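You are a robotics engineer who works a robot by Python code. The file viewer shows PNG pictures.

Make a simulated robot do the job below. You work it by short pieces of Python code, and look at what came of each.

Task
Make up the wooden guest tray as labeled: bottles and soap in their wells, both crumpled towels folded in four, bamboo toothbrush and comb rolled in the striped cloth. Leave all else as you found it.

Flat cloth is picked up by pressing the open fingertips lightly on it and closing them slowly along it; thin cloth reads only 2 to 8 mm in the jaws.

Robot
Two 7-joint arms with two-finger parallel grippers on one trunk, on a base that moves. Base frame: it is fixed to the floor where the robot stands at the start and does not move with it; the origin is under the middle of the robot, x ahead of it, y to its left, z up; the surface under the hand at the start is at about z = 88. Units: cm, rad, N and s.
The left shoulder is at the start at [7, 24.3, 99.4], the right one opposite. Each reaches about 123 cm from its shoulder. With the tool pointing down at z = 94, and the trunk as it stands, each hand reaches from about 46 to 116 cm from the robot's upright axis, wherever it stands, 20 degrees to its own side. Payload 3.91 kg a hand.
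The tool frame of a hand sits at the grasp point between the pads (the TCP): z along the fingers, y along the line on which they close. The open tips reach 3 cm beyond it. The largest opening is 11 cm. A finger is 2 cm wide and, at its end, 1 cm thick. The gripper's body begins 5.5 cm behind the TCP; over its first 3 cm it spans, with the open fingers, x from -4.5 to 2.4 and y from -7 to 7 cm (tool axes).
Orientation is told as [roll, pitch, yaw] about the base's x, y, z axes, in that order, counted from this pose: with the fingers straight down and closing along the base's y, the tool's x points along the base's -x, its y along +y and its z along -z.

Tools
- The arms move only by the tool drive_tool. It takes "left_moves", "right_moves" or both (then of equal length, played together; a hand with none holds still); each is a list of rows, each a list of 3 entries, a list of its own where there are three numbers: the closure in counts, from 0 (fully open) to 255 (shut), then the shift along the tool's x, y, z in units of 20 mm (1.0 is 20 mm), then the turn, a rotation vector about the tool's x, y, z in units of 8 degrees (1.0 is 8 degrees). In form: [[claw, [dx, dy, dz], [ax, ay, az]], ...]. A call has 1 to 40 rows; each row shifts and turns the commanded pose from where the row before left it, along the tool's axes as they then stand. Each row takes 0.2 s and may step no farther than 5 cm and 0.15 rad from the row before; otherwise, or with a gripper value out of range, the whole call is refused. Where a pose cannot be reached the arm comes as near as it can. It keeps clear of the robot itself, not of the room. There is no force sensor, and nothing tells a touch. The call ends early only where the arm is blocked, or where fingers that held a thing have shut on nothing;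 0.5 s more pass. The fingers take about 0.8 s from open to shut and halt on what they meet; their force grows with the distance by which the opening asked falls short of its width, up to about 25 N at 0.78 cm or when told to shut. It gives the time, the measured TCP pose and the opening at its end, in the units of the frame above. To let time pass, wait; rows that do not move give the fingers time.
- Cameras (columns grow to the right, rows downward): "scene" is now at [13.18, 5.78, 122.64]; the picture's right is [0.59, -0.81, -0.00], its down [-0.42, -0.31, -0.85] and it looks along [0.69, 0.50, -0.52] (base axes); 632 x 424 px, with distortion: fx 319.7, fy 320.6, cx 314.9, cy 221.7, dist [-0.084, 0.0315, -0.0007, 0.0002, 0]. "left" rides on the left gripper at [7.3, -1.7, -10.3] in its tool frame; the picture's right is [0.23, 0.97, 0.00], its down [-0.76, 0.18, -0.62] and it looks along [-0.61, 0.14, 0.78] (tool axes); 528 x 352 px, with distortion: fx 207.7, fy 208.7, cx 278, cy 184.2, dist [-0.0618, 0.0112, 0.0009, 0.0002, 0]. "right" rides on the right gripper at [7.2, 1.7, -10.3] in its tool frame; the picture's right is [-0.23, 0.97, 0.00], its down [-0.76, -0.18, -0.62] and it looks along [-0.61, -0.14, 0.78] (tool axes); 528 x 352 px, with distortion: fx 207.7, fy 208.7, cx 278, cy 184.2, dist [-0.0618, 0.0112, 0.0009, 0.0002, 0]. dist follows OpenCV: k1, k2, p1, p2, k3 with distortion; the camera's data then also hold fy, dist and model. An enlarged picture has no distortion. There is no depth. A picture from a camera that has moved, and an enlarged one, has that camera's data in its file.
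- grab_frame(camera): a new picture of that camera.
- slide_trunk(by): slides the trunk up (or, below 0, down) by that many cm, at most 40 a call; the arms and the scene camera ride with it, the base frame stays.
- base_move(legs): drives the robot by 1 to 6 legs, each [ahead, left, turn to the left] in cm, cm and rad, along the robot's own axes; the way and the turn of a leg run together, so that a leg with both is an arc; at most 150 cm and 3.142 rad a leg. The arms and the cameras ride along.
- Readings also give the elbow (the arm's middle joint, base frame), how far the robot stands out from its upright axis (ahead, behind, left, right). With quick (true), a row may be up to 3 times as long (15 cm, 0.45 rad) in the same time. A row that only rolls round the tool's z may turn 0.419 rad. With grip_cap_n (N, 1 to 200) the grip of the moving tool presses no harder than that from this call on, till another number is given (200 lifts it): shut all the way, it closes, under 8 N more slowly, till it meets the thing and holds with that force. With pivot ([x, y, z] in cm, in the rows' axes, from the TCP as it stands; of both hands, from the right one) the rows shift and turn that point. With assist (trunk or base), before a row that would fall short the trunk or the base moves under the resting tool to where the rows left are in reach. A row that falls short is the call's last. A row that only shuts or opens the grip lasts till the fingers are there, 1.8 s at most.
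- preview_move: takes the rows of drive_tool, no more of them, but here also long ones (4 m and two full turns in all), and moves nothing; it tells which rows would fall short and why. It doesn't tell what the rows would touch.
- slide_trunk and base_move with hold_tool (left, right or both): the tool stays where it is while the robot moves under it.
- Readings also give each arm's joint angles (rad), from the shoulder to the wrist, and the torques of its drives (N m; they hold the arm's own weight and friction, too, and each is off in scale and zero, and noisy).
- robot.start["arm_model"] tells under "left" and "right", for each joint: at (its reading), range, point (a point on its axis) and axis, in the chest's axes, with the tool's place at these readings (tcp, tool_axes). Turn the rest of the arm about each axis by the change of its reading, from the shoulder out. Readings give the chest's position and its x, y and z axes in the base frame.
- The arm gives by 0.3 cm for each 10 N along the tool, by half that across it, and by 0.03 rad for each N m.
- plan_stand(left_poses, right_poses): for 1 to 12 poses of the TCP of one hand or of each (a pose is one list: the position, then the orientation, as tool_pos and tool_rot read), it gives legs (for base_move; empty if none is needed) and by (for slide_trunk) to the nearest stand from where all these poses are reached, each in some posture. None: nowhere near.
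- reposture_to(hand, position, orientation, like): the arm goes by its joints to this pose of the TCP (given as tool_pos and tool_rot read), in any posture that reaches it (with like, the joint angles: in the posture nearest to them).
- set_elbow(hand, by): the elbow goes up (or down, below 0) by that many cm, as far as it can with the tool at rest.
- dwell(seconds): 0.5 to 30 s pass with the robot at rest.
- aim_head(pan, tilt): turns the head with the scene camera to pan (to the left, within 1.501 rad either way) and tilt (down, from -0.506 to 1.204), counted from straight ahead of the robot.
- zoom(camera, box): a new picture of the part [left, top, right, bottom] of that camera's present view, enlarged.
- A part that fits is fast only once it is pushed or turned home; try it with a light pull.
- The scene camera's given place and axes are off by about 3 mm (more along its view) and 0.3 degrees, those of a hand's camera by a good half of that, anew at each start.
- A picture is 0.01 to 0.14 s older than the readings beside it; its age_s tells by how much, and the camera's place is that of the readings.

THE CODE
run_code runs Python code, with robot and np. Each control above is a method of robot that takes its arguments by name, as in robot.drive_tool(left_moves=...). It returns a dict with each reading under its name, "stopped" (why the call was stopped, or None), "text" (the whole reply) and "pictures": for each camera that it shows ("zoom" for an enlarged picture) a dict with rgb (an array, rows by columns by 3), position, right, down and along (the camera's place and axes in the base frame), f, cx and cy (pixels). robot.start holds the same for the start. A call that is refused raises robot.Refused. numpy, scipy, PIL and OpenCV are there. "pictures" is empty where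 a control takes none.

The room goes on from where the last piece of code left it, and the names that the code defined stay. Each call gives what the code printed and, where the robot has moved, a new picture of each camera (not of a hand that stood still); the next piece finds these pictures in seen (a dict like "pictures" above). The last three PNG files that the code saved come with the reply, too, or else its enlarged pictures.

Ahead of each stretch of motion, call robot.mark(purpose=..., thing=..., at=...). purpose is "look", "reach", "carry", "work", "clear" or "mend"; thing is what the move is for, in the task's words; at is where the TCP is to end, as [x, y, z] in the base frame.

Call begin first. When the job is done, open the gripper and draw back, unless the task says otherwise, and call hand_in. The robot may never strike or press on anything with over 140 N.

Request:
begin()

```text
The code runs in /workdir/runs/start0.
t: 0.0
left_tool_pos: [51.95, 68.81, 112.06]
left_tool_rot: [-0.002, 0.002, 0.0]
left_finger_gap: 11.01
left_joint angles: [0.368, 2.028, -0.124, 1.81, 2.053, -1.714, 0.161]
left_joint torques: [15.51, 45.03, 22.42, -2.61, 0.35, -0.1, 0.19]
left_elbow: [2.0, 73.0, 122.7]
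right_tool_pos: [73.99, 2.33, 105.07]
right_tool_rot: [-0.002, 0.002, 0.0]
right_finger_gap: 11.01
right_joint angles: [1.932, 0.44, -1.566, 1.669, -1.232, 1.689, -1.89]
right_joint torques: [41.01, 2.12, 16.1, -8.64, -0.12, -0.23, 0.39]
right_elbow: [54.2, -43.9, 117.3]
trunk travel left (down, up): [-43.9, 50.1]
robot x, y, heading: [0.15, -0.09, -0.001]
stands out: [80.0, 27.0, 82.0, 51.0]
chest position: [0.73, 0.38, 99.35]
chest axes: [[1.0, -0.0001, -0.0073], [0.0001, 1.0, -0.0038], [0.0073, 0.0038, 1.0]]
head pan, tilt: [0.632, 0.539]
at 0 s; pictures: scene, right, left
```

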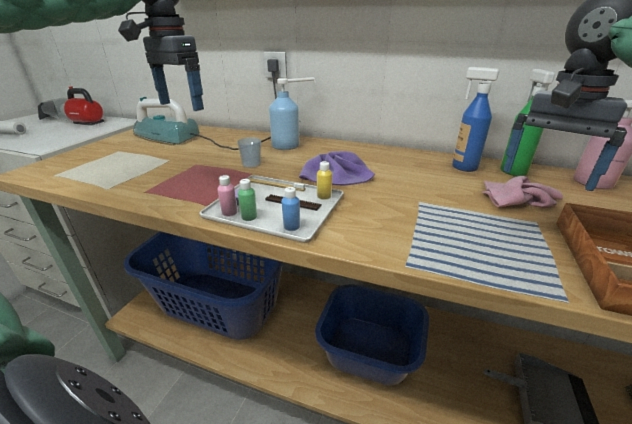

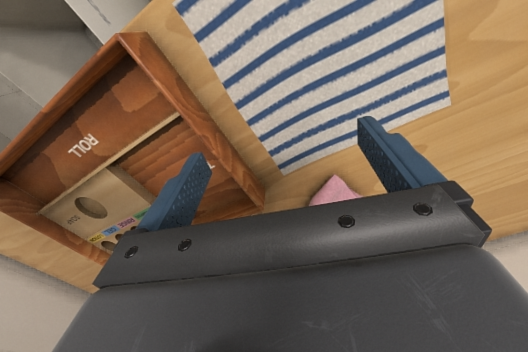

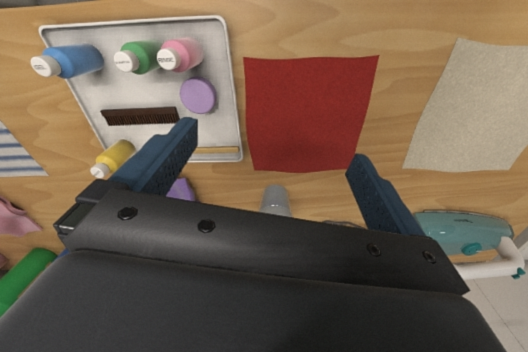

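```python
import json
print(robot.start.keys())
for k,v in robot.start.items():
    if k not in ('pictures','text'): print(k, v)
for c,p in robot.start['pictures'].items():
    print(c,{k:v for k,v in p.items() if k!='rgb'})
from PIL import Image
z=robot.zoom(camera='scene',box=[180,130,400,260])
print({k:v for k,v in z['pictures']['zoom'].items() if k!='rgb'}, z['pictures']['zoom']['rgb'].shape)
z=robot.zoom(camera='right',box=[0,20,280,280])
z=robot.zoom(camera='left',box=[20,0,270,200])
```

```text
dict_keys(['stopped', 'text', 't', 'left_tool_pos', 'left_tool_rot', 'left_finger_gap', 'left_joint angles', 'left_joint torques', 'left_elbow', 'right_tool_pos', 'right_tool_rot', 'right_finger_gap', 'right_joint angles', 'right_joint torques', 'right_elbow', 'trunk travel left (down, up)', 'robot x, y, heading', 'stands out', 'chest position', 'chest axes', 'head pan, tilt', 'pictures', 'arm_model'])
stopped None
t 0.0
left_tool_pos [51.95, 68.81, 112.06]
left_tool_rot [-0.002, 0.002, 0.0]
left_finger_gap 11.01
left_joint angles [0.368, 2.028, -0.124, 1.81, 2.053, -1.714, 0.161]
left_joint torques [15.51, 45.03, 22.42, -2.61, 0.35, -0.1, 0.19]
left_elbow [2.0, 73.0, 122.7]
right_tool_pos [73.99, 2.33, 105.07]
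right_tool_rot [-0.002, 0.002, 0.0]
right_finger_gap 11.01
right_joint angles [1.932, 0.44, -1.566, 1.669, -1.232, 1.689, -1.89]
right_joint torques [41.01, 2.12, 16.1, -8.64, -0.12, -0.23, 0.39]
right_elbow [54.2, -43.9, 117.3]
trunk travel left (down, up) [-43.9, 50.1]
robot x, y, heading [0.15, -0.09, -0.001]
stands out [80.0, 27.0, 82.0, 51.0]
chest position [0.73, 0.38, 99.35]
chest axes [[1.0, -0.0001, -0.0073], [0.0001, 1.0, -0.0038], [0.0073, 0.0038, 1.0]]
head pan, tilt [0.632, 0.539]
arm_model {'left': {'at': [0.36774, 2.02877, -0.12479, 1.80921, 2.05163, -1.71374, 0.1604], 'range': [[-1.15192, 2.96706], [-0.40143, 2.56563], [-2.56563, 2.56563], [0.03491, 2.51327], [-2.86234, 2.86234], [-2.00713, 2.00713], [-3.00197, 3.00197]], 'point': [[6.27, 15.21, 0.18], [6.27, 23.87, 0.21], [3.64, 38.4, 6.94], [1.09, 72.5, 23.6], [16.93, 73.24, 27.8], [50.03, 67.84, 33.04], [50.1, 67.88, 27.54]], 'axis': [[0.0, -1.0, -0.0038], [0.9305, -0.0014, 0.3663], [0.162, -0.8954, -0.4148], [0.2102, 0.442, -0.8721], [-0.9751, 0.1589, -0.1545], [-0.1596, -0.9872, -0.0083], [-0.0133, -0.0063, 0.9999]], 'slides': [False, False, False, False, False, False, False], 'tcp': [50.28, 67.96, 14.04], 'tool_axes': [[-0.9999, -0.0001, -0.0133], [-0.0002, 1.0, 0.0063], [0.0133, 0.0063, -0.9999]]}, 'right': {'at': [1.93243, 0.43947, -1.56626, 1.66819, -1.23255, 1.68948, -1.89072], 'range': [[-1.15192, 2.96706], [-0.40143, 2.56563], [-2.56563, 2.56563], [0.03491, 2.51327], [-2.86234, 2.86234], [-2.00713, 2.00713], [-3.00197, 3.00197]], 'point': [[6.27, -15.96, 0.06], [6.27, -24.63, 0.03], [19.97, -31.55, 5.3], [53.39, -44.35, 18.19], [61.62, -30.56, 21.51], [72.18, 1.41, 25.88], [72.26, 1.44, 20.38]], 'axis': [[0.0, -1.0, -0.0038], [0.3607, 0.0035, -0.9327], [0.844, -0.4267, 0.3248], [-0.3625, -0.0077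, 0.932], [0.3113, 0.9415, 0.1288], [-0.949, 0.3152, -0.0104], [0.0132, 0.0067, -0.9999]], 'slides': [False, False, False, False, False, False, False], 'tcp': [72.44, 1.53, 6.88], 'tool_axes': [[-0.9999, 0.0006, -0.0132], [0.0006, 1.0, 0.0067], [0.0132, 0.0067, -0.9999]]}}
scene {'position': array([ 13.18,   5.78, 122.64]), 'right': array([ 0.5902, -0.8072, -0.0013]), 'down': array([-0.4206, -0.3062, -0.854 ]), 'along': array([ 0.689 ,  0.5046, -0.5202]), 'f': 319.7, 'cx': 314.9, 'cy': 221.7, 'fy': 320.6, 'dist': array([-0.084 ,  0.0315, -0.0007,  0.0002,  0.    ]), 'model': 'radial', 'age_s': 0.025}
right {'position': array([ 66.73,   3.98, 115.49]), 'right': array([2.288e-01, 9.735e-01, 5.000e-04]), 'down': array([ 0.7612, -0.1792,  0.6234]), 'along': array([ 0.6069, -0.1422, -0.782 ]), 'f': 207.7, 'cx': 278.0, 'cy': 184.2, 'fy': 208.7, 'dist': array([-0.0618,  0.0112,  0.0009,  0.0002,  0.    ]), 'model': 'radial', 'age_s': 0.032}
left {'position': array([ 44.69,  67.08, 122.26]), 'right': array([-2.261e-01,  9.740e-01, -2.000e-04]), 'down': array([0.7614, 0.1769, 0.6237]), 'along': array([ 0.6075,  0.1409, -0.7817]), 'f': 207.7, 'cx': 278.0, 'cy': 184.2, 'fy': 208.7, 'dist': array([-0.0618,  0.0112,  0.0009,  0.0002,  0.    ]), 'model': 'radial', 'age_s': 0.029}
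{'position': array([ 13.18,   5.78, 122.64]), 'right': array([ 0.5902, -0.8072, -0.0013]), 'down': array([-0.4206, -0.3062, -0.854 ]), 'along': array([ 0.689 ,  0.5046, -0.5202]), 'f': 902.5, 'cx': 388.8, 'cy': 287.3, 'age_s': 0.025} (421, 632, 3)
at 0 s; pictures: 002_zoom.png, 003_zoom.png, 004_zoom.png
```

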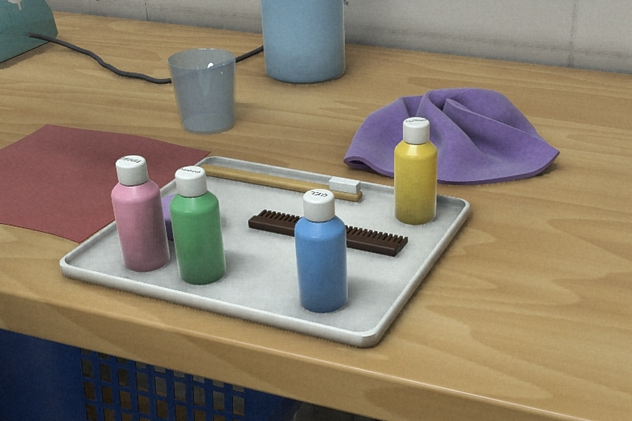

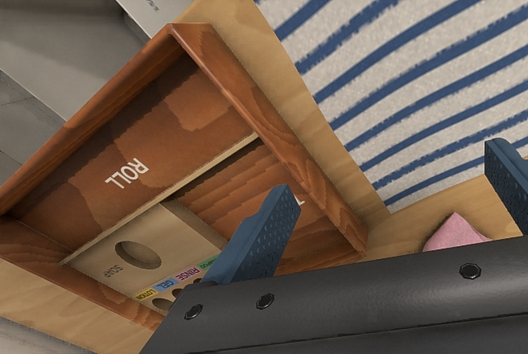

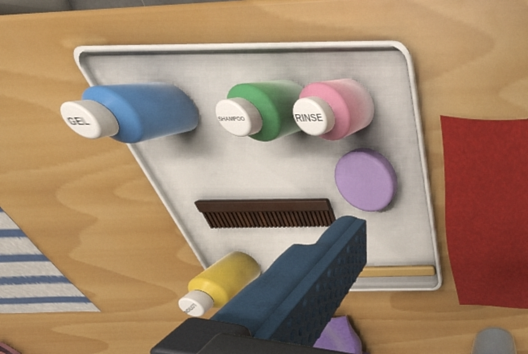

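```python
import cv2, numpy as np
from scipy.spatial.transform import Rotation as Rot
def ray(p,u,v):
    f=p['f']; fy=p.get('fy',f)
    if 'dist' in p and p['dist'] is not None:
        K=np.array([[f,0,p['cx']],[0,fy,p['cy']],[0,0,1.]])
        xy=cv2.undistortPoints(np.array([[[u,v]]],float),K,np.array(p['dist'],float))[0,0]
    else: xy=np.array([(u-p['cx'])/f,(v-p['cy'])/fy])
    d=xy[0]*np.array(p['right'])+xy[1]*np.array(p['down'])+np.array(p['along'])
    return np.array(p['position'],float), d/np.linalg.norm(d)
def onz(p,u,v,z):
    o,d=ray(p,u,v); return o+d*(z-o[2])/d[2]
def proj(p,X):
    X=np.atleast_2d(np.array(X,float))-np.array(p['position'])
    c=np.stack([X@p['right'],X@p['down'],X@p['along']],1)
    x=c[:,0]/c[:,2]; y=c[:,1]/c[:,2]
    if 'dist' in p and p['dist'] is not None:
        k1,k2,p1,p2,k3=p['dist']; r2=x*x+y*y; s=1+k1*r2+k2*r2**2+k3*r2**3
        x,y=x*s+2*p1*x*y+p2*(r2+2*x*x), y*s+p1*(r2+2*y*y)+2*p2*x*y
    return np.stack([p['f']*x+p['cx'],p.get('fy',p['f'])*y+p['cy']],1)
def tri(obs):
    A=np.zeros((3,3));b=np.zeros(3);rs=[]
    for p,u,v in obs:
        o,d=ray(p,u,v);M=np.eye(3)-np.outer(d,d);A+=M;b+=M@o;rs.append((o,M))
    X=np.linalg.solve(A,b)
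    return X,[round(float(np.linalg.norm(M@(X-o))),2) for o,M in rs]
P={}
P['s0']=robot.start['pictures']['scene'];P['l0']=robot.start['pictures']['left'];P['r0']=robot.start['pictures']['right']
P['z_sup']=robot.zoom(camera='scene',box=[180,130,400,260])['pictures']['zoom']
P['z_l0']=robot.zoom(camera='left',box=[20,0,270,200])['pictures']['zoom']
P['z_cloth0']=robot.zoom(camera='scene',box=[390,150,632,320])['pictures']['zoom']
robot.mark(purpose='look',thing='wooden guest tray',at=[74,2.3,105])
r=robot.aim_head(pan=-0.15,tilt=0.55)
print(r['text'])
```

```text
t: 1.5
left_tool_pos: [51.93, 68.81, 112.07]
left_tool_rot: [-0.002, 0.002, 0.0]
left_finger_gap: 11.01
left_joint angles: [0.368, 2.028, -0.124, 1.808, 2.053, -1.716, 0.161]
left_joint torques: [16.28, 44.05, 21.32, -2.34, 0.1, 0.18, -0.04]
left_elbow: [2.0, 73.0, 122.7]
right_tool_pos: [74.0, 2.36, 105.07]
right_tool_rot: [-0.002, 0.002, 0.0]
right_finger_gap: 11.01
right_joint angles: [1.932, 0.438, -1.566, 1.667, -1.232, 1.691, -1.89]
right_joint torques: [43.12, 1.35, 15.71, -8.95, 0.16, 0.06, 0.48]
right_elbow: [54.3, -43.9, 117.3]
trunk travel left (down, up): [-43.9, 50.1]
robot x, y, heading: [0.15, -0.09, -0.001]
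stands out: [80.0, 27.0, 82.0, 51.0]
chest position: [0.73, 0.38, 99.35]
chest axes: [[1.0, -0.0001, -0.0073], [0.0001, 1.0, -0.0038], [0.0073, 0.0038, 1.0]]
head pan, tilt: [-0.148, 0.55]
at 2 s; pictures: scene, 005_zoom.png, 006_zoom.png, 007_zoom.png
```

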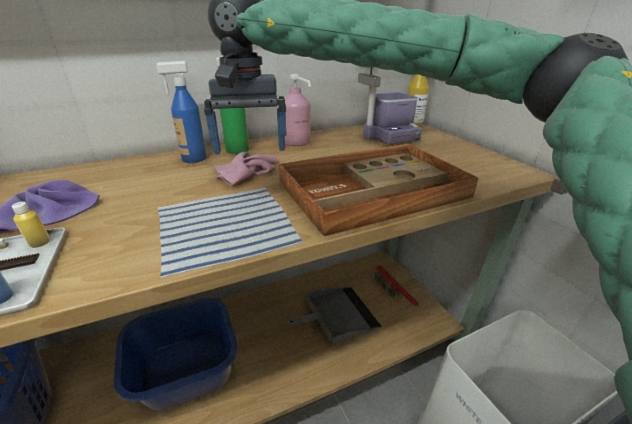

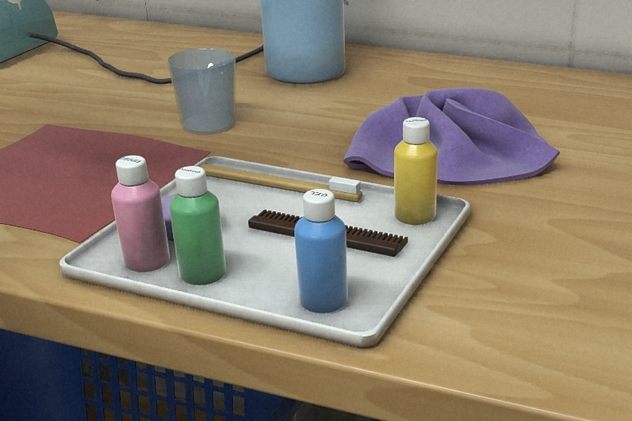

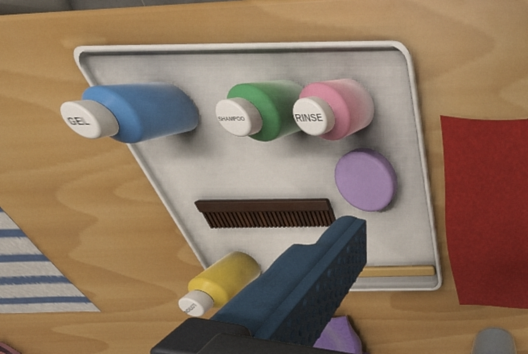

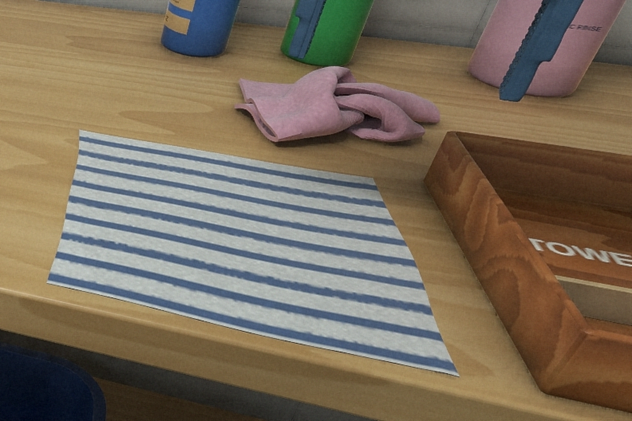

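```python
P['s1']=seen['scene']
print({k:v for k,v in P['s1'].items() if k!='rgb'})
P['z_tray']=robot.zoom(camera='scene',box=[270,120,490,250])['pictures']['zoom']
P['z_wells']=robot.zoom(camera='scene',box=[340,135,455,205])['pictures']['zoom']
P['z_pink']=robot.zoom(camera='scene',box=[195,130,300,200])['pictures']['zoom']
```

```text
{'position': array([ 14.79,  -0.87, 122.55]), 'right': array([-0.1488, -0.9889,  0.0048]), 'down': array([-0.5233,  0.0746, -0.8489]), 'along': array([ 0.8391, -0.1288, -0.5285]), 'f': 319.7, 'cx': 314.9, 'cy': 221.7, 'fy': 320.6, 'dist': array([-0.084 ,  0.0315, -0.0007,  0.0002,  0.    ]), 'model': 'radial', 'age_s': 0.042}
at 2 s; pictures: 010_zoom.png, 011_zoom.png, 012_zoom.png
```

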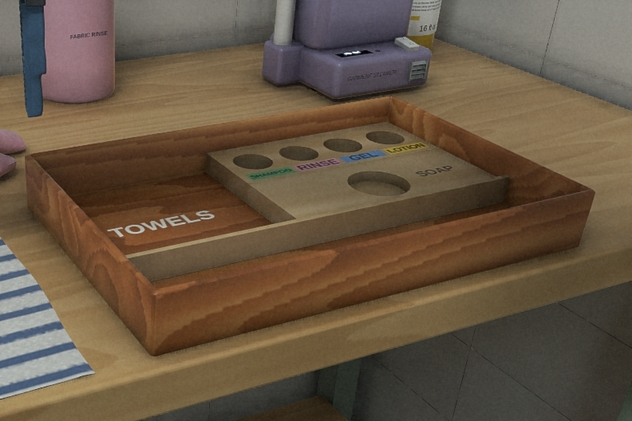

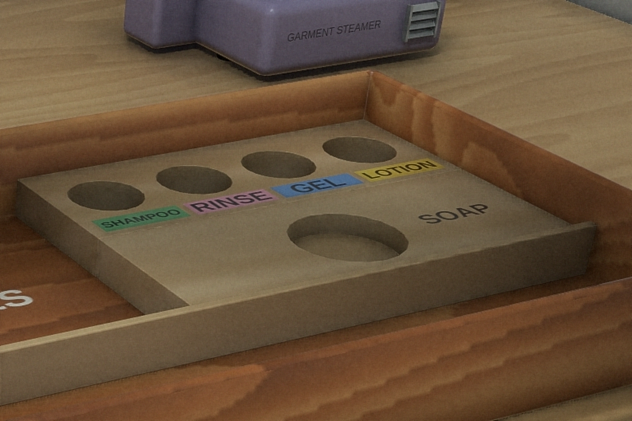

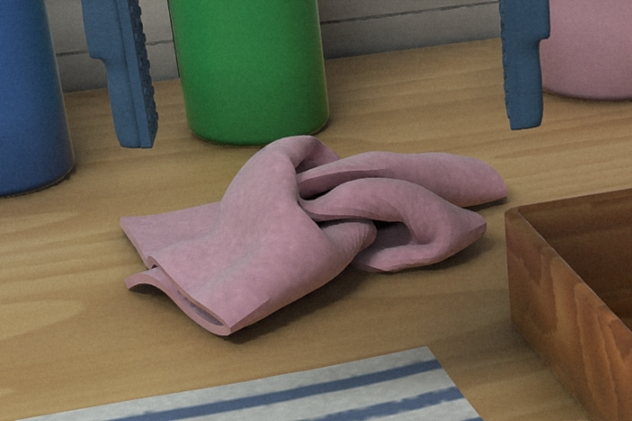

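```python
def topdown(p,xr,yr,z,s=10):
    # rows: x decreasing downward, cols: y decreasing to the right
    xs=np.arange(xr[1],xr[0],-1/s); ys=np.arange(yr[1],yr[0],-1/s)
    X,Y=np.meshgrid(xs,ys,indexing='ij')
    pts=np.stack([X.ravel(),Y.ravel(),np.full(X.size,z)],1)
    uv=proj(p,pts)
    rel=pts-np.array(p['position']); dep=rel@p['along']
    rr=np.hypot(rel@p['right'],rel@p['down'])/np.maximum(dep,1e-6)
    uv[(dep<=0)|(rr>1.9)]=-10
    im=cv2.remap(np.ascontiguousarray(p['rgb']),uv[:,0].reshape(X.shape).astype('f4'),uv[:,1].reshape(X.shape).astype('f4'),cv2.INTER_CUBIC)
    return im
def grid(im,xr,yr,s=10,step=10):
    im=im.copy()
    for x in range(int(np.ceil(xr[0]/step)*step),int(xr[1])+1,step):
        r=int(round((xr[1]-x)*s)); 
        ov=im.copy(); cv2.line(ov,(0,r),(im.shape[1],r),(0,255,255),1); im=cv2.addWeighted(ov,.35,im,.65,0)
        cv2.putText(im,str(x),(2,r-2),cv2.FONT_HERSHEY_SIMPLEX,.4,(255,255,0),1)
    for y in range(int(np.ceil(yr[0]/step)*step),int(yr[1])+1,step):
        c=int(round((yr[1]-y)*s)); 
        ov=im.copy(); cv2.line(ov,(c,0),(c,im.shape[0]),(0,255,255),1); im=cv2.addWeighted(ov,.35,im,.65,0)
        cv2.putText(im,str(y),(c+2,12),cv2.FONT_HERSHEY_SIMPLEX,.4,(255,255,0),1)
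    return im
def save(im,n): Image.fromarray(im).save(n)
def td(p,xr,yr,z=88,s=10,n='td.png',step=10):
    im=grid(topdown(p,xr,yr,z,s),xr,yr,s,step); save(im,n); return im
xr=(35,125);yr=(-70,120)
td(P['s0'],xr,yr,88,6,'a.png');td(P['s1'],xr,yr,88,6,'b.png')
a=topdown(P['l0'],xr,yr,88,6);b=topdown(P['r0'],xr,yr,88,6)
a[:,int((120-25)*6):]=b[:,int((120-25)*6):]
save(grid(a,xr,yr,6),'c.png')
print(tri([(P['s0'],407,266),(P['s1'],160,276)]))
print(tri([(P['s0'],420,203),(P['s1'],159,208),(P['r0'],451,104)]))
print(tri([(P['s0'],537,224),(P['s1'],265,188),(P['r0'],282,174)]))
```

```text
(array([56.33190157, 18.01662138, 88.25442422]), [0.03, 0.03])
(array([79.84793222, 24.3745222 , 88.22927815]), [0.1, 0.23, 0.18])
(array([85.89812782,  0.43945618, 88.2988431 ]), [0.28, 0.18, 0.3])
at 2 s; pictures: a.png, b.png, c.png
```

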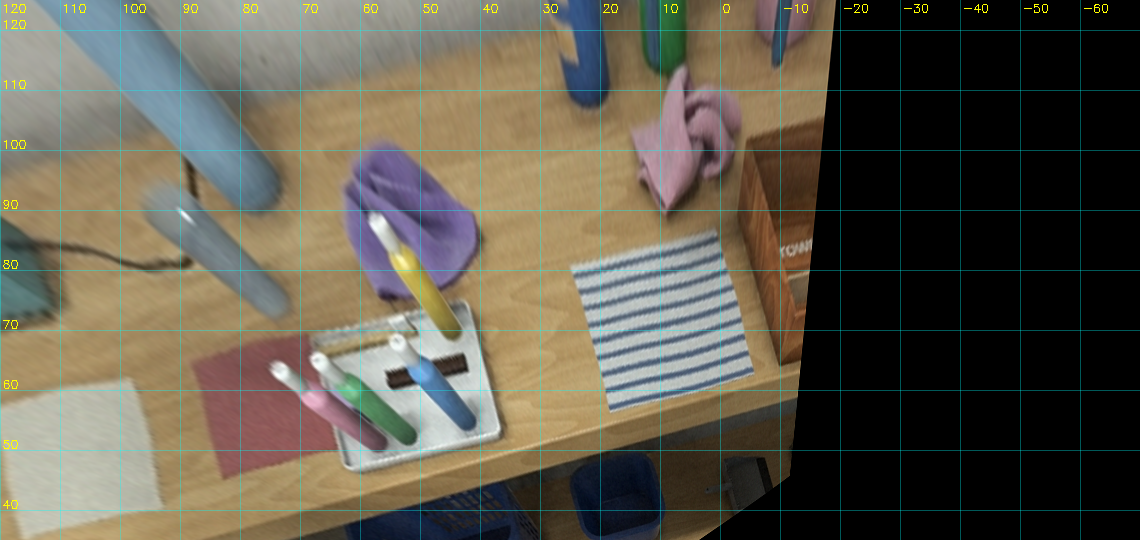

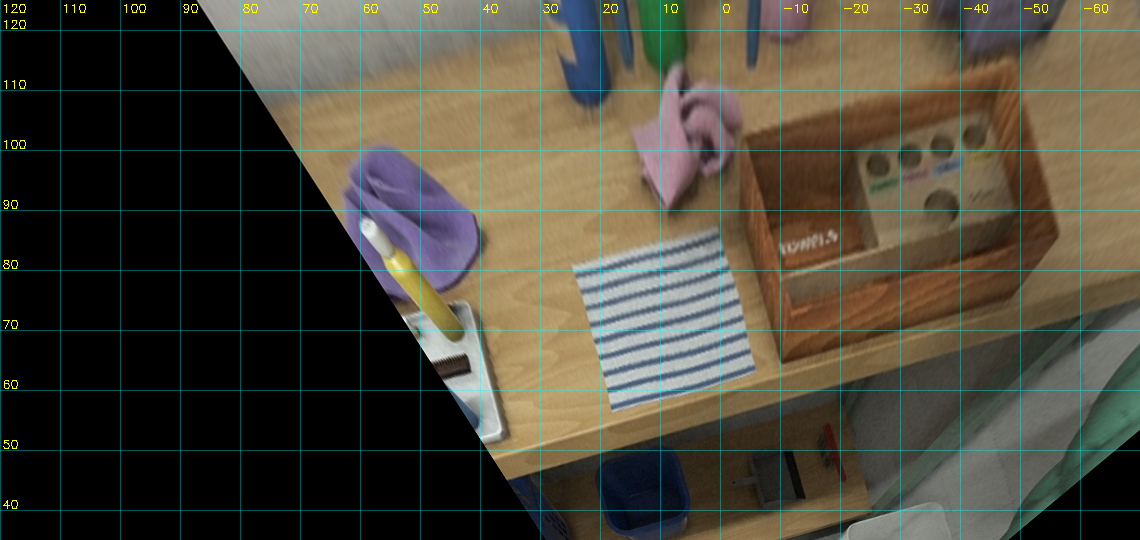

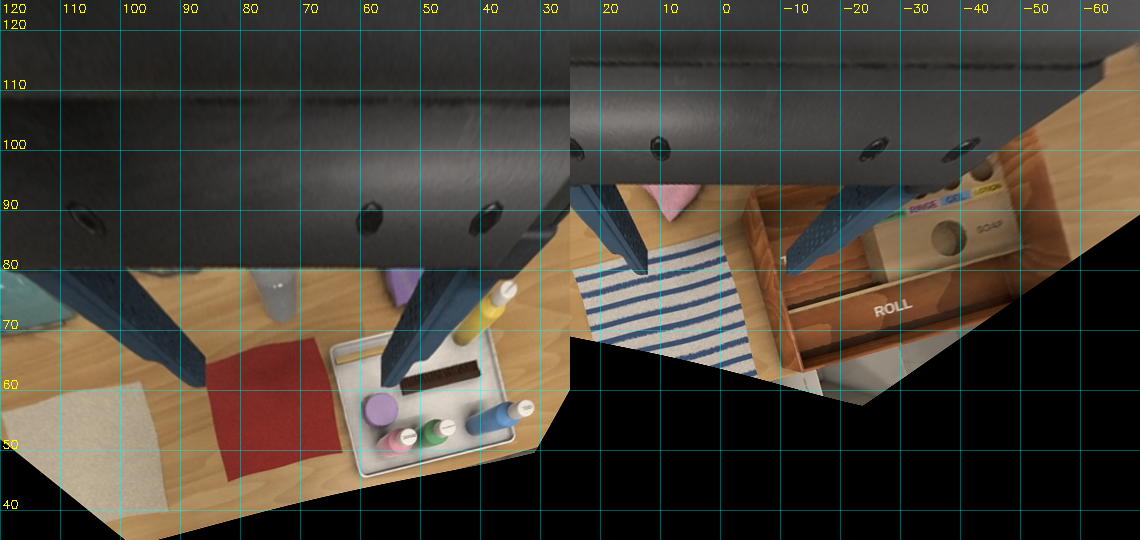

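```python
robot.mark(purpose='look',thing='room above the bench',at=[74,2.3,105])
r=robot.aim_head(pan=0.3,tilt=0.1)
P['s_up']=robot.grab_frame(camera='scene')['pictures']['scene']
```

```text
at 3 s; pictures: scene
```

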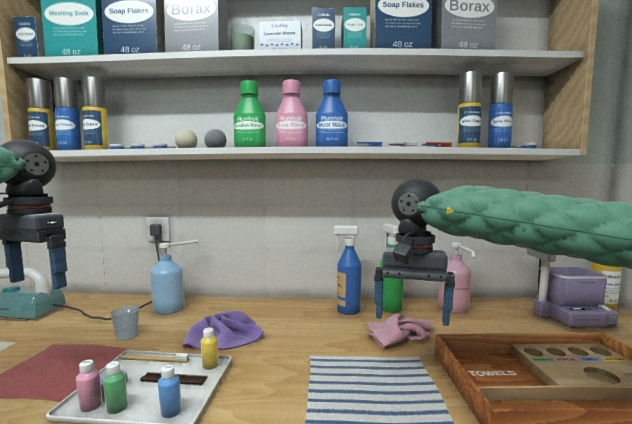

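```python
p=P['s_up']; print({k:v for k,v in p.items() if k!='rgb'})
# bench direction from front edge
e=[onz(P['s0'],u,v,88.1) for u,v in [(20,186),(300,254),(620,321)]]
print(e)
A0=0.245
def T2B(u,v,z=None):
    x=u*np.cos(A0)-v*np.sin(A0); y=u*np.sin(A0)+v*np.cos(A0)
    return np.array([x,y]) if z is None else np.array([x,y,z])
def B2T(X):
    X=np.array(X,float); o=X.copy(); o[...,0]=X[...,0]*np.cos(A0)+X[...,1]*np.sin(A0); o[...,1]=-X[...,0]*np.sin(A0)+X[...,1]*np.cos(A0); return o
for u,v in [(100,294),(300,298),(520,304)]: print('wall',B2T(onz(p,u,v,88.1)))
def onu(p,uu,vv,U):
    o,d=ray(p,uu,vv);o=B2T(o);d=B2T(d);return o+d*(U-o[0])/d[0]
for nm,(uu,vv) in dict(lowback=(300,160),upback=(300,77)).items(): print(nm,onu(p,uu,vv,122))
zb=onu(p,300,77,122)[2]
print(B2T(onz(p,300,57,zb)))
def tdT(p,ur,vr,z=88.1,s=10):
    us=np.arange(ur[1],ur[0],-1/s); vs=np.arange(vr[1],vr[0],-1/s)
    U,V=np.meshgrid(us,vs,indexing='ij')
    pts=np.stack([U.ravel()*np.cos(A0)-V.ravel()*np.sin(A0),U.ravel()*np.sin(A0)+V.ravel()*np.cos(A0),np.full(U.size,z)],1)
    uv=proj(p,pts)
    rel=pts-np.array(p['position']); dep=rel@p['along']
    rr=np.hypot(rel@p['right'],rel@p['down'])/np.maximum(dep,1e-6)
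    uv[(dep<=0)|(rr>1.9)]=-10
    return cv2.remap(np.ascontiguousarray(p['rgb']),uv[:,0].reshape(U.shape).astype('f4'),uv[:,1].reshape(U.shape).astype('f4'),cv2.INTER_CUBIC)
def td(p,ur,vr,z=88.1,s=10,n='td.png',step=10):
    im=grid(tdT(p,ur,vr,z,s),ur,vr,s,step); save(im,n); return im
a=tdT(P['s0'],(45,130),(-90,100),88.1,6); b=tdT(P['s1'],(45,130),(-90,100),88.1,6)
a[:,int((100-10)*6):]=b[:,int((100-10)*6):]
save(grid(a,(45,130),(-90,100),6),'a.png')
z=robot.zoom(camera='scene',box=[160,290,290,380])
Image.fromarray(z['pictures']['zoom']['rgb']).save('b.png')
```

```text
{'position': array([ 14.73,   3.2 , 126.72]), 'right': array([ 0.2961, -0.9552,  0.0014]), 'down': array([-0.1011, -0.0328, -0.9943]), 'along': array([ 0.9498,  0.2943, -0.1063]), 'f': 319.7, 'cx': 314.9, 'cy': 221.7, 'fy': 320.6, 'dist': array([-0.084 ,  0.0315, -0.0007,  0.0002,  0.    ]), 'model': 'radial', 'age_s': 0.038}
[array([ 26.67423336, 115.00825082,  88.1       ]), array([48.44583912, 34.91301694, 88.1       ]), array([ 62.55572684, -11.90735896,  88.1       ])]
wall [120.45651687  84.64892729  88.1       ]
wall [123.29633847  10.76892944  88.1       ]
wall [119.54280242 -64.14894956  88.1       ]
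lowback [122.          10.4530389  135.77035732]
upback [122.          10.42295975 162.69290631]
[105.77303523   8.76967971 162.69290631]
at 3 s; pictures: a.png, b.png
```

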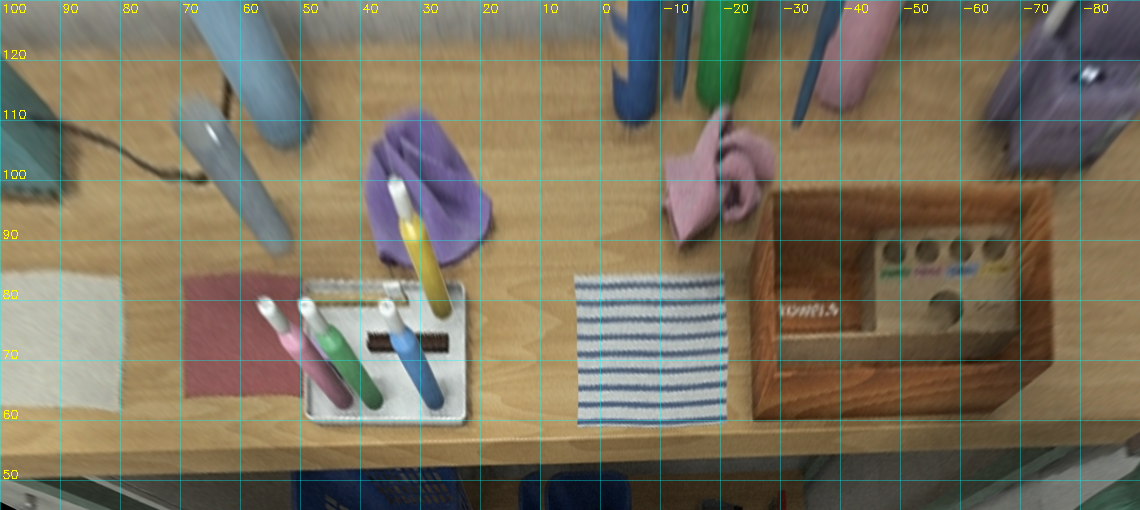

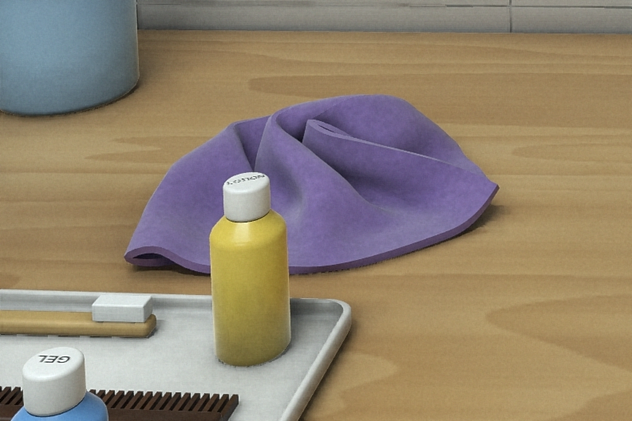

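```python
R0=np.diag([-1.,1,-1])
def rpy2R(r): return Rot.from_euler('xyz',r).as_matrix()@R0
def R2rpy(R): return Rot.from_matrix(R@R0.T).as_euler('xyz')
S={}
def upd(r):
    for k,v in r.items():
        if k not in('pictures','text'): S[k]=v
    return r
upd(r)
def leg_to(u,v,h):
    x0,y0,h0=S['robot x, y, heading']; d=T2B(u,v)-np.array([x0,y0]); t=h-h0
    a=h0+t/2; k=1 if abs(t)<1e-4 else (t/2)/np.sin(t/2)
    return [float(k*(d[0]*np.cos(a)+d[1]*np.sin(a))),float(k*(-d[0]*np.sin(a)+d[1]*np.cos(a))),float(t)]
robot.mark(purpose='reach',thing='bottles',at=[84,38,133])
r=upd(robot.slide_trunk(by=28))
l=leg_to(16,12,A0);print(l)
r=upd(robot.base_move(legs=[l]))
r=upd(robot.aim_head(pan=-0.12,tilt=0.75))
print(r['text'])
```

```text
[14.304949788135078, 14.015280320289746, 0.246]
t: 10.8
left_tool_pos: [47.24, 94.62, 139.96]
left_tool_rot: [-0.002, 0.002, 0.236]
left_finger_gap: 11.01
left_joint angles: [0.377, 2.026, -0.131, 1.815, 2.051, -1.716, 0.162]
left_joint torques: [15.66, 44.31, 23.75, -1.7, 0.33, -0.09, 0.22]
left_elbow: [-2.5, 87.0, 150.5]
right_tool_pos: [84.18, 35.12, 133.03]
right_tool_rot: [-0.002, 0.004, 0.234]
right_finger_gap: 11.01
right_joint angles: [1.932, 0.442, -1.566, 1.672, -1.232, 1.691, -1.888]
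right_joint torques: [44.67, 1.9, 15.4, -8.44, 0.09, -0.18, 0.49]
right_elbow: [75.7, -14.6, 145.3]
trunk travel left (down, up): [-71.9, 22.1]
robot x, y, heading: [12.82, 15.64, 0.236]
stands out: [80.0, 27.0, 82.0, 51.0]
chest position: [13.53, 16.28, 127.36]
chest axes: [[0.9726, 0.2324, -0.0075], [-0.2325, 0.9726, -0.004], [0.0064, 0.0056, 1.0]]
head pan, tilt: [-0.12, 0.75]
at 11 s; pictures: scene, right, left
```

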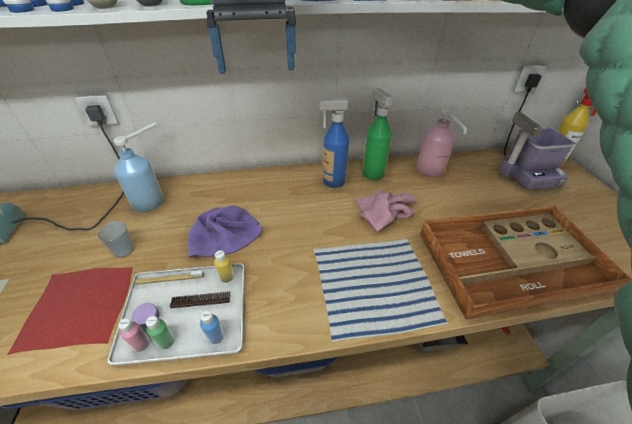

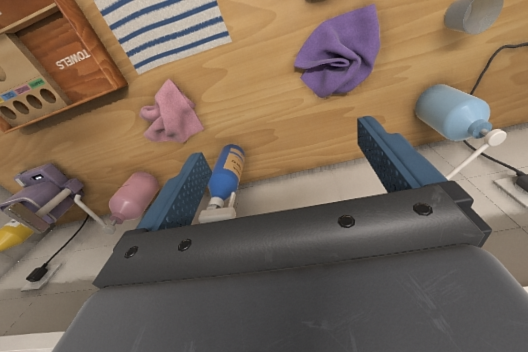

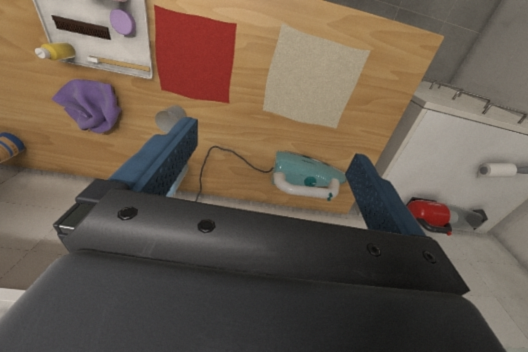

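```python
P['s2']=seen['scene'];P['r2']=seen['right'];P['l2']=seen['left']
def zoom(cam,box,name=None):
    p=robot.zoom(camera=cam,box=[int(b) for b in box])['pictures']['zoom']
    if name: P[name]=p
    return p
zoom('scene',[95,245,260,365],'z2_sup')
zoom('scene',[475,200,595,280],'z2_wells')
zoom('right',[0,60,100,135],'zr2_wells')
```

```text
at 11 s; pictures: 021_zoom.png, 022_zoom.png, 023_zoom.png
```

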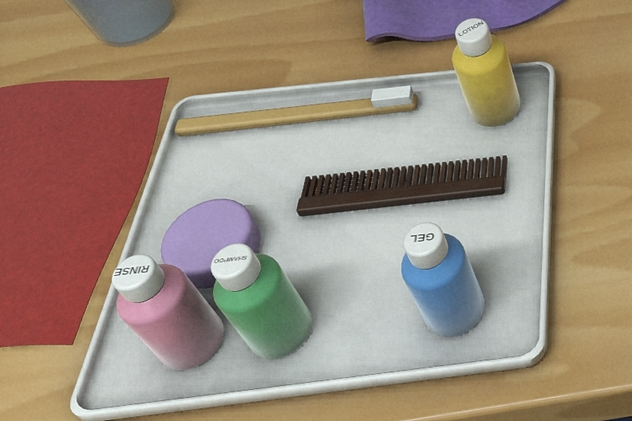

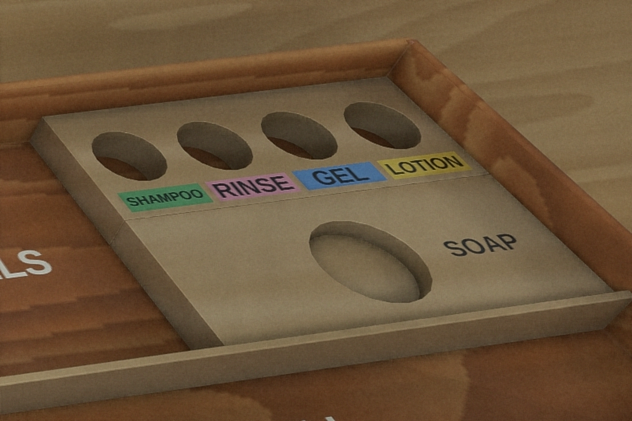

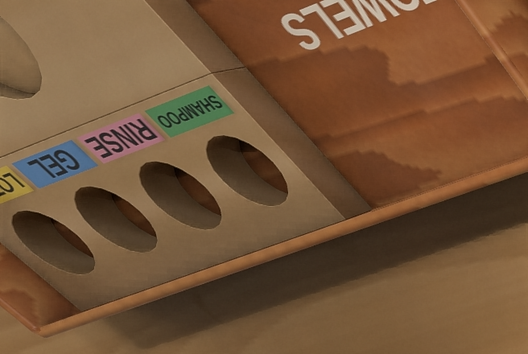

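```python
np.set_printoptions(precision=2,suppress=True,linewidth=160)
def triT(obs):
    X,e=tri(obs); return B2T(X),e
caps={'rinse':[(P['z_sup'],130,161),(P['z_l0'],310,117),(P['z2_sup'],134,271)],
'shampoo':[(P['z_sup'],190,172),(P['z_l0'],232,118),(P['z2_sup'],232,261)],
'gel':[(P['z_sup'],318,195),(P['z_l0'],79,120),(P['z2_sup'],423,239)],
'lotion':[(P['z_sup'],416,121),(P['z_l0'],192,306),(P['z2_sup'],471,30)],
'soap':[(P['z_l0'],363,181),(P['z2_sup'],207,234)]}
for k,o in caps.items(): print(k,triT(o))
wl={'shampoo':[(P['z_wells'],106,196),(P['z2_wells'],129,156),(P['zr2_wells'],247,171)],
'rinse':[(P['z_wells'],194,180),(P['z2_wells'],215,146),(P['zr2_wells'],180,195)],
'gel':[(P['z_wells'],278,165),(P['z2_wells'],299,136),(P['zr2_wells'],116,219)],
'lotion':[(P['z_wells'],360,150),(P['z2_wells'],382,126),(P['zr2_wells'],53,242)],
'soap':[(P['z_wells'],348,238),(P['z2_wells'],370,262)]}
for k,o in wl.items(): print('well',k,triT(o), triT(o[1:]) if len(o)>2 else '')
zoom('scene',[410,195,632,330],'z2_tray')
zoom('left',[20,0,170,100],'zl2_sup')
td(P['z2_wells'],(68,92),(-66,-38),92,25,'a.png',step=2)
Image.fromarray(P['z2_tray']['rgb']).save('b.png');Image.fromarray(P['zl2_sup']['rgb']).save('c.png')
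```

```text
rinse (array([62.56, 41.95, 96.86]), [0.1, 0.19, 0.28])
shampoo (array([62.5 , 36.93, 96.88]), [0.08, 0.16, 0.23])
gel (array([62.46, 27.03, 96.94]), [0.09, 0.17, 0.25])
lotion (array([77.16, 25.71, 96.97]), [0.06, 0.24, 0.25])
soap (array([68.28, 41.87, 90.69]), [0.32, 0.32])
well shampoo (array([ 81.63, -45.08,  90.99]), [0.21, 0.27, 0.14]) (array([ 81.54, -44.58,  91.39]), [0.07, 0.07])
well rinse (array([ 81.73, -50.08,  91.02]), [0.21, 0.27, 0.16]) (array([ 81.64, -49.56,  91.4 ]), [0.09, 0.09])
well gel (array([ 81.88, -55.08,  91.01]), [0.21, 0.27, 0.16]) (array([ 81.79, -54.54,  91.38]), [0.09, 0.09])
well lotion (array([ 82.  , -60.11,  91.03]), [0.24, 0.29, 0.17]) (array([ 81.92, -59.5 ,  91.41]), [0.09, 0.09])
well soap (array([ 73.83, -53.7 ,  90.4 ]), [0.13, 0.13])
at 11 s; pictures: a.png, b.png, c.png
```

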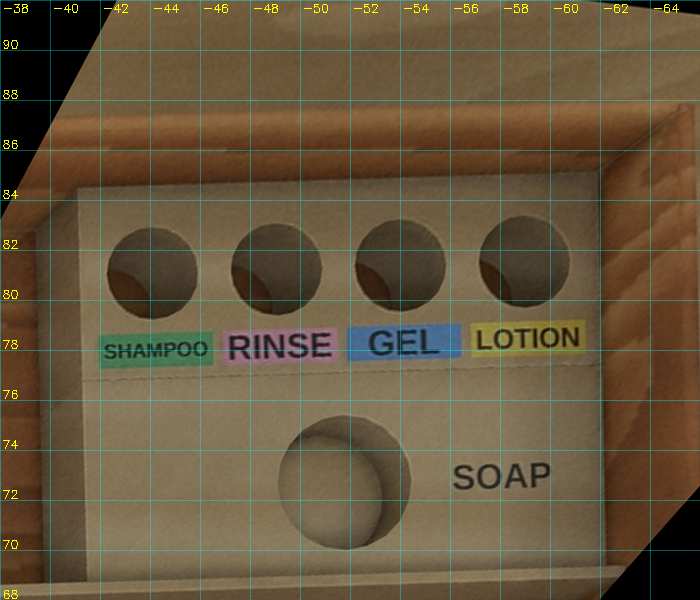

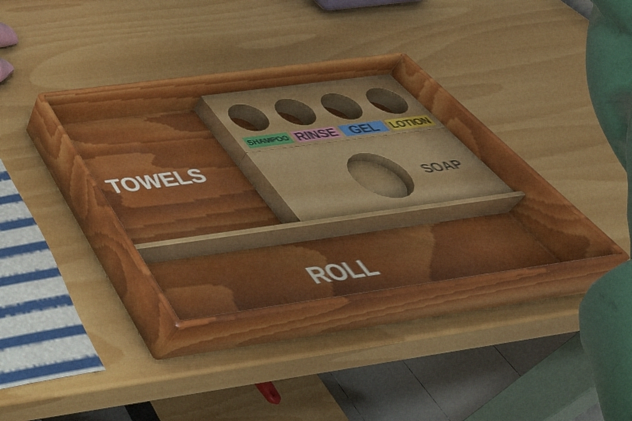

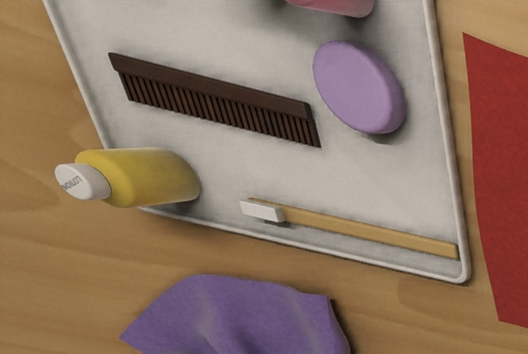

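```python
from scipy.spatial.transform import Slerp
RA=Rot.from_euler('z',A0).as_matrix()
def ori(yaw=0,pitch=0,roll=0):
    "degrees, in the bench frame; returns the tool matrix in the bench frame"
    return Rot.from_euler('xyz',np.radians([roll,pitch,yaw])).as_matrix()@R0
def meas(h): return B2T(S[h+'_tool_pos']), RA.T@rpy2R(S[h+'_tool_rot'])
def ypr(R): return np.degrees(Rot.from_matrix(R@R0.T).as_euler('xyz'))[::-1]
G={'left':11.0,'right':11.0}
CMD={}
def cnt(g): return float(np.clip(255*(1-g/11.0),0,255))
def W(p=None,R=None,g=None,sp=4.0,b=0,n=None): return dict(p=None if p is None else np.array(p,float),R=R,g=g,sp=sp,b=b,n=n)
def slerp(Ra,Rb,t): return Ra@Rot.from_rotvec(t*Rot.from_matrix(Ra.T@Rb).as_rotvec()).as_matrix()
def start_pose(h): return meas(h)
def dense(h,wps,start=None):
    p,R=start_pose(h) if start is None else start[:2]; g=G[h] if start is None else start[2]
    K=[(p,R,g)];T=[0.];Bl=[0]
    for w in wps:
        p1=K[-1][0] if w['p'] is None else w['p']; R1=K[-1][1] if w['R'] is None else w['R']; g1=K[-1][2] if w['g'] is None else w['g']
        d=np.linalg.norm(p1-K[-1][0]); a=Rot.from_matrix(K[-1][1].T@R1).magnitude()
        n=w['n'] if w['n'] else max(d/w['sp'],a/0.13,0.3)
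        K.append((p1,R1,g1));T.append(T[-1]+n);Bl.append(w['b'])
    def lin(t):
        i=int(np.clip(np.searchsorted(T,t,side='right')-1,0,len(T)-2)); s=np.clip((t-T[i])/(T[i+1]-T[i]),0,1)
        return K[i][0]+(K[i+1][0]-K[i][0])*s, slerp(K[i][1],K[i+1][1],s), K[i][2]+(K[i+1][2]-K[i][2])*s
    def at(t):
        p,R,g=lin(t)
        for i in range(1,len(T)-1):
            if Bl[i]>0:
                d0=np.linalg.norm(K[i][0]-K[i-1][0]);d1=np.linalg.norm(K[i+1][0]-K[i][0])
                if d0<1e-6 or d1<1e-6: continue
                f0=min(Bl[i]/d0,.5 if (i>1 and Bl[i-1]>0) else .9);f1=min(Bl[i]/d1,.5 if Bl[i+1]>0 else .9)
                ta=T[i]-f0*(T[i]-T[i-1]);tb=T[i]+f1*(T[i+1]-T[i])
                if ta<t<tb:
                    # constant-acceleration blend
                    pa=lin(ta)[0];pb=lin(tb)[0];va=(K[i][0]-pa)/(T[i]-ta);vb=(pb-K[i][0])/(tb-T[i]);D=tb-ta;s=(t-ta)/D
                    p=(2*s**3-3*s*s+1)*pa+(s**3-2*s*s+s)*D*va+(-2*s**3+3*s*s)*pb+(s**3-s*s)*D*vb
        return p,R,g
    return at,T[-1],K[0]
def to_rows(poses,k0):
    rows=[];p,R=k0[:2]
    for p1,R1,g in poses:
        d=R.T@(p1-p)/2.0; rv=np.degrees(Rot.from_matrix(R.T@R1).as_rotvec())/8
        rows.append([round(cnt(g),1),[float(x) for x in d],[float(x) for x in rv]]);p,R=p1,R1
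    return rows
def plan(left=None,right=None):
    D={h:dense(h,w) for h,w in (('left',left),('right',right)) if w}
    N=int(np.ceil(max(d[1] for d in D.values())-1e-6))
    while True:
        out={h:[d[0](d[1]*(i+1)/N) for i in range(N)] for h,d in D.items()}
        rows={h:to_rows(out[h],D[h][2]) for h in D}
        if all(np.linalg.norm(r[1])<2.48 and np.linalg.norm(r[2])*np.radians(8)<0.149 for h in rows for r in rows[h]): break
        N+=1
    return out,rows,N
def status():
    for h in('left','right'):
        p,R=meas(h); print(h,'p',p,'ypr',ypr(R),'gap',S[h+'_finger_gap'],'q',np.array(S[h+'_joint angles']),'elb',B2T(S[h+'_elbow']))
def prev(left=None,right=None):
    out,rows,N=plan(left,right)
    if N>40:
        k=int(np.ceil(N/40)); rows={h:to_rows(out[h][::-1][::k][::-1],start_pose(h)) for h in out}
    r=robot.preview_move(**{h+'_moves':rows[h] for h in rows}); print(N,r['text']); return r
def go(left=None,right=None,quiet=False,**kw):
    out,rows,N=plan(left,right)
    for i in range(0,N,40):
        r=upd(robot.drive_tool(**{h+'_moves':rows[h][i:i+40] for h in rows},**kw))
        for h in rows: CMD[h]=out[h][min(i+39,N-1)]; G[h]=CMD[h][2]
        if r['stopped']: print('STOPPED',r['stopped']); break
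    if not quiet:
        for h in rows:
            p,R=meas(h); print('t',S['t'],h,N,'rows p',p,'err',p-CMD[h][0],'ypr',ypr(R),'gap',S[h+'_finger_gap'],'q',np.array(S[h+'_joint angles']))
    return r
def mark(purpose,thing,p): robot.mark(purpose=purpose,thing=thing,at=[round(float(x),1) for x in T2B(*p)])
def grab(cam,name=None):
    p=robot.grab_frame(camera=cam)['pictures'][cam]
    if name:P[name]=p
    return p
status()
prev(right=[W([77.16,25.71,104],ori(),4.5),W([62.5,42,99]),W([62.5,27,99]),W([70,0,110]),W([82,-60,99])])
```

```text
left p [ 68.78  80.34 139.96] ypr [-0.52  0.11 -0.11] gap 11.01 q [ 0.38  2.03 -0.13  1.81  2.05 -1.72  0.16] elb [ 18.68  85.01 150.5 ]
right p [ 90.18  13.65 133.03] ypr [-0.63  0.23 -0.11] gap 11.01 q [ 1.93  0.44 -1.57  1.67 -1.23  1.69 -1.89] elb [ 69.9  -32.53 145.3 ]
41 every row is in reach
at 11 s; pictures: scene
```

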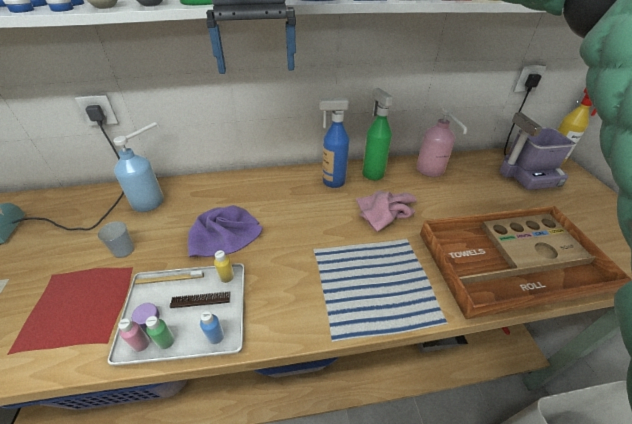

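```python
mark('reach','LOTION bottle',[77.16,25.71,98.4])
go(right=[W([77.16,25.71,112],ori(),4.5,b=6),W([77.16,25.71,103],sp=3)])
P['r3']=grab('right')
```

```text
t 13.9 right 10 rows p [ 77.12  25.63 103.12] err [-0.04 -0.08  0.12] ypr [-0.23  0.    0.11] gap 4.5 q [ 1.67  0.28 -1.76  1.93 -1.55  1.38 -1.5 ]
at 14 s; pictures: scene, right
```

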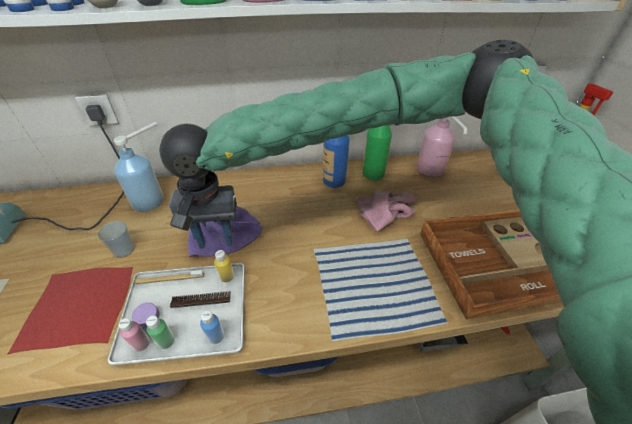

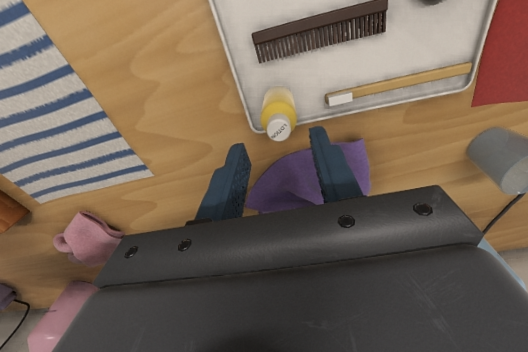

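```python
def onzT(p,u,v,z): return B2T(onz(p,u,v,z))
def projT(p,X):
    X=np.atleast_2d(np.array(X,float)); return proj(p,X@RA.T)
def overlay(p,pts,n,lines=(),k=2):
    im=cv2.resize(np.ascontiguousarray(p['rgb']),None,fx=k,fy=k,interpolation=cv2.INTER_CUBIC)
    if len(pts):
        for u,v in projT(p,pts): cv2.drawMarker(im,(int(round((u+.5)*k-.5)),int(round((v+.5)*k-.5))),(255,0,0),cv2.MARKER_CROSS,7,1)
    for L in lines:
        q=(projT(p,L)+.5)*k-.5; cv2.polylines(im,[np.round(q*16).astype(np.int32)],False,(0,255,0),1,cv2.LINE_AA,4)
    save(im,n)
def circ(c,r,n=40): return np.array([[c[0]+r*np.cos(t),c[1]+r*np.sin(t),c[2]] for t in np.linspace(0,2*np.pi,n)])
def tips(h):
    p,R=meas(h); g=S[h+'_finger_gap']
    return [p+R@np.array([x,s*g/2,3]) for s in(-1,1) for x in(-1,1)]
z=zoom('right',[215,75,345,175],'zr3')
overlay(z,tips('right')+[[77.16,25.71,96.95]],'a.png',[circ([77.16,25.71,96.95],1.05),circ([77.16,25.71,88.5],1.6)])
z=zoom('scene',[165,195,265,295],'zs3')
overlay(z,tips('right')+[[77.16,25.71,96.95]],'b.png',[circ([77.16,25.71,96.95],1.05),circ([77.16,25.71,88.5],1.6)])
```

```text
at 14 s; pictures: a.png, b.png
```

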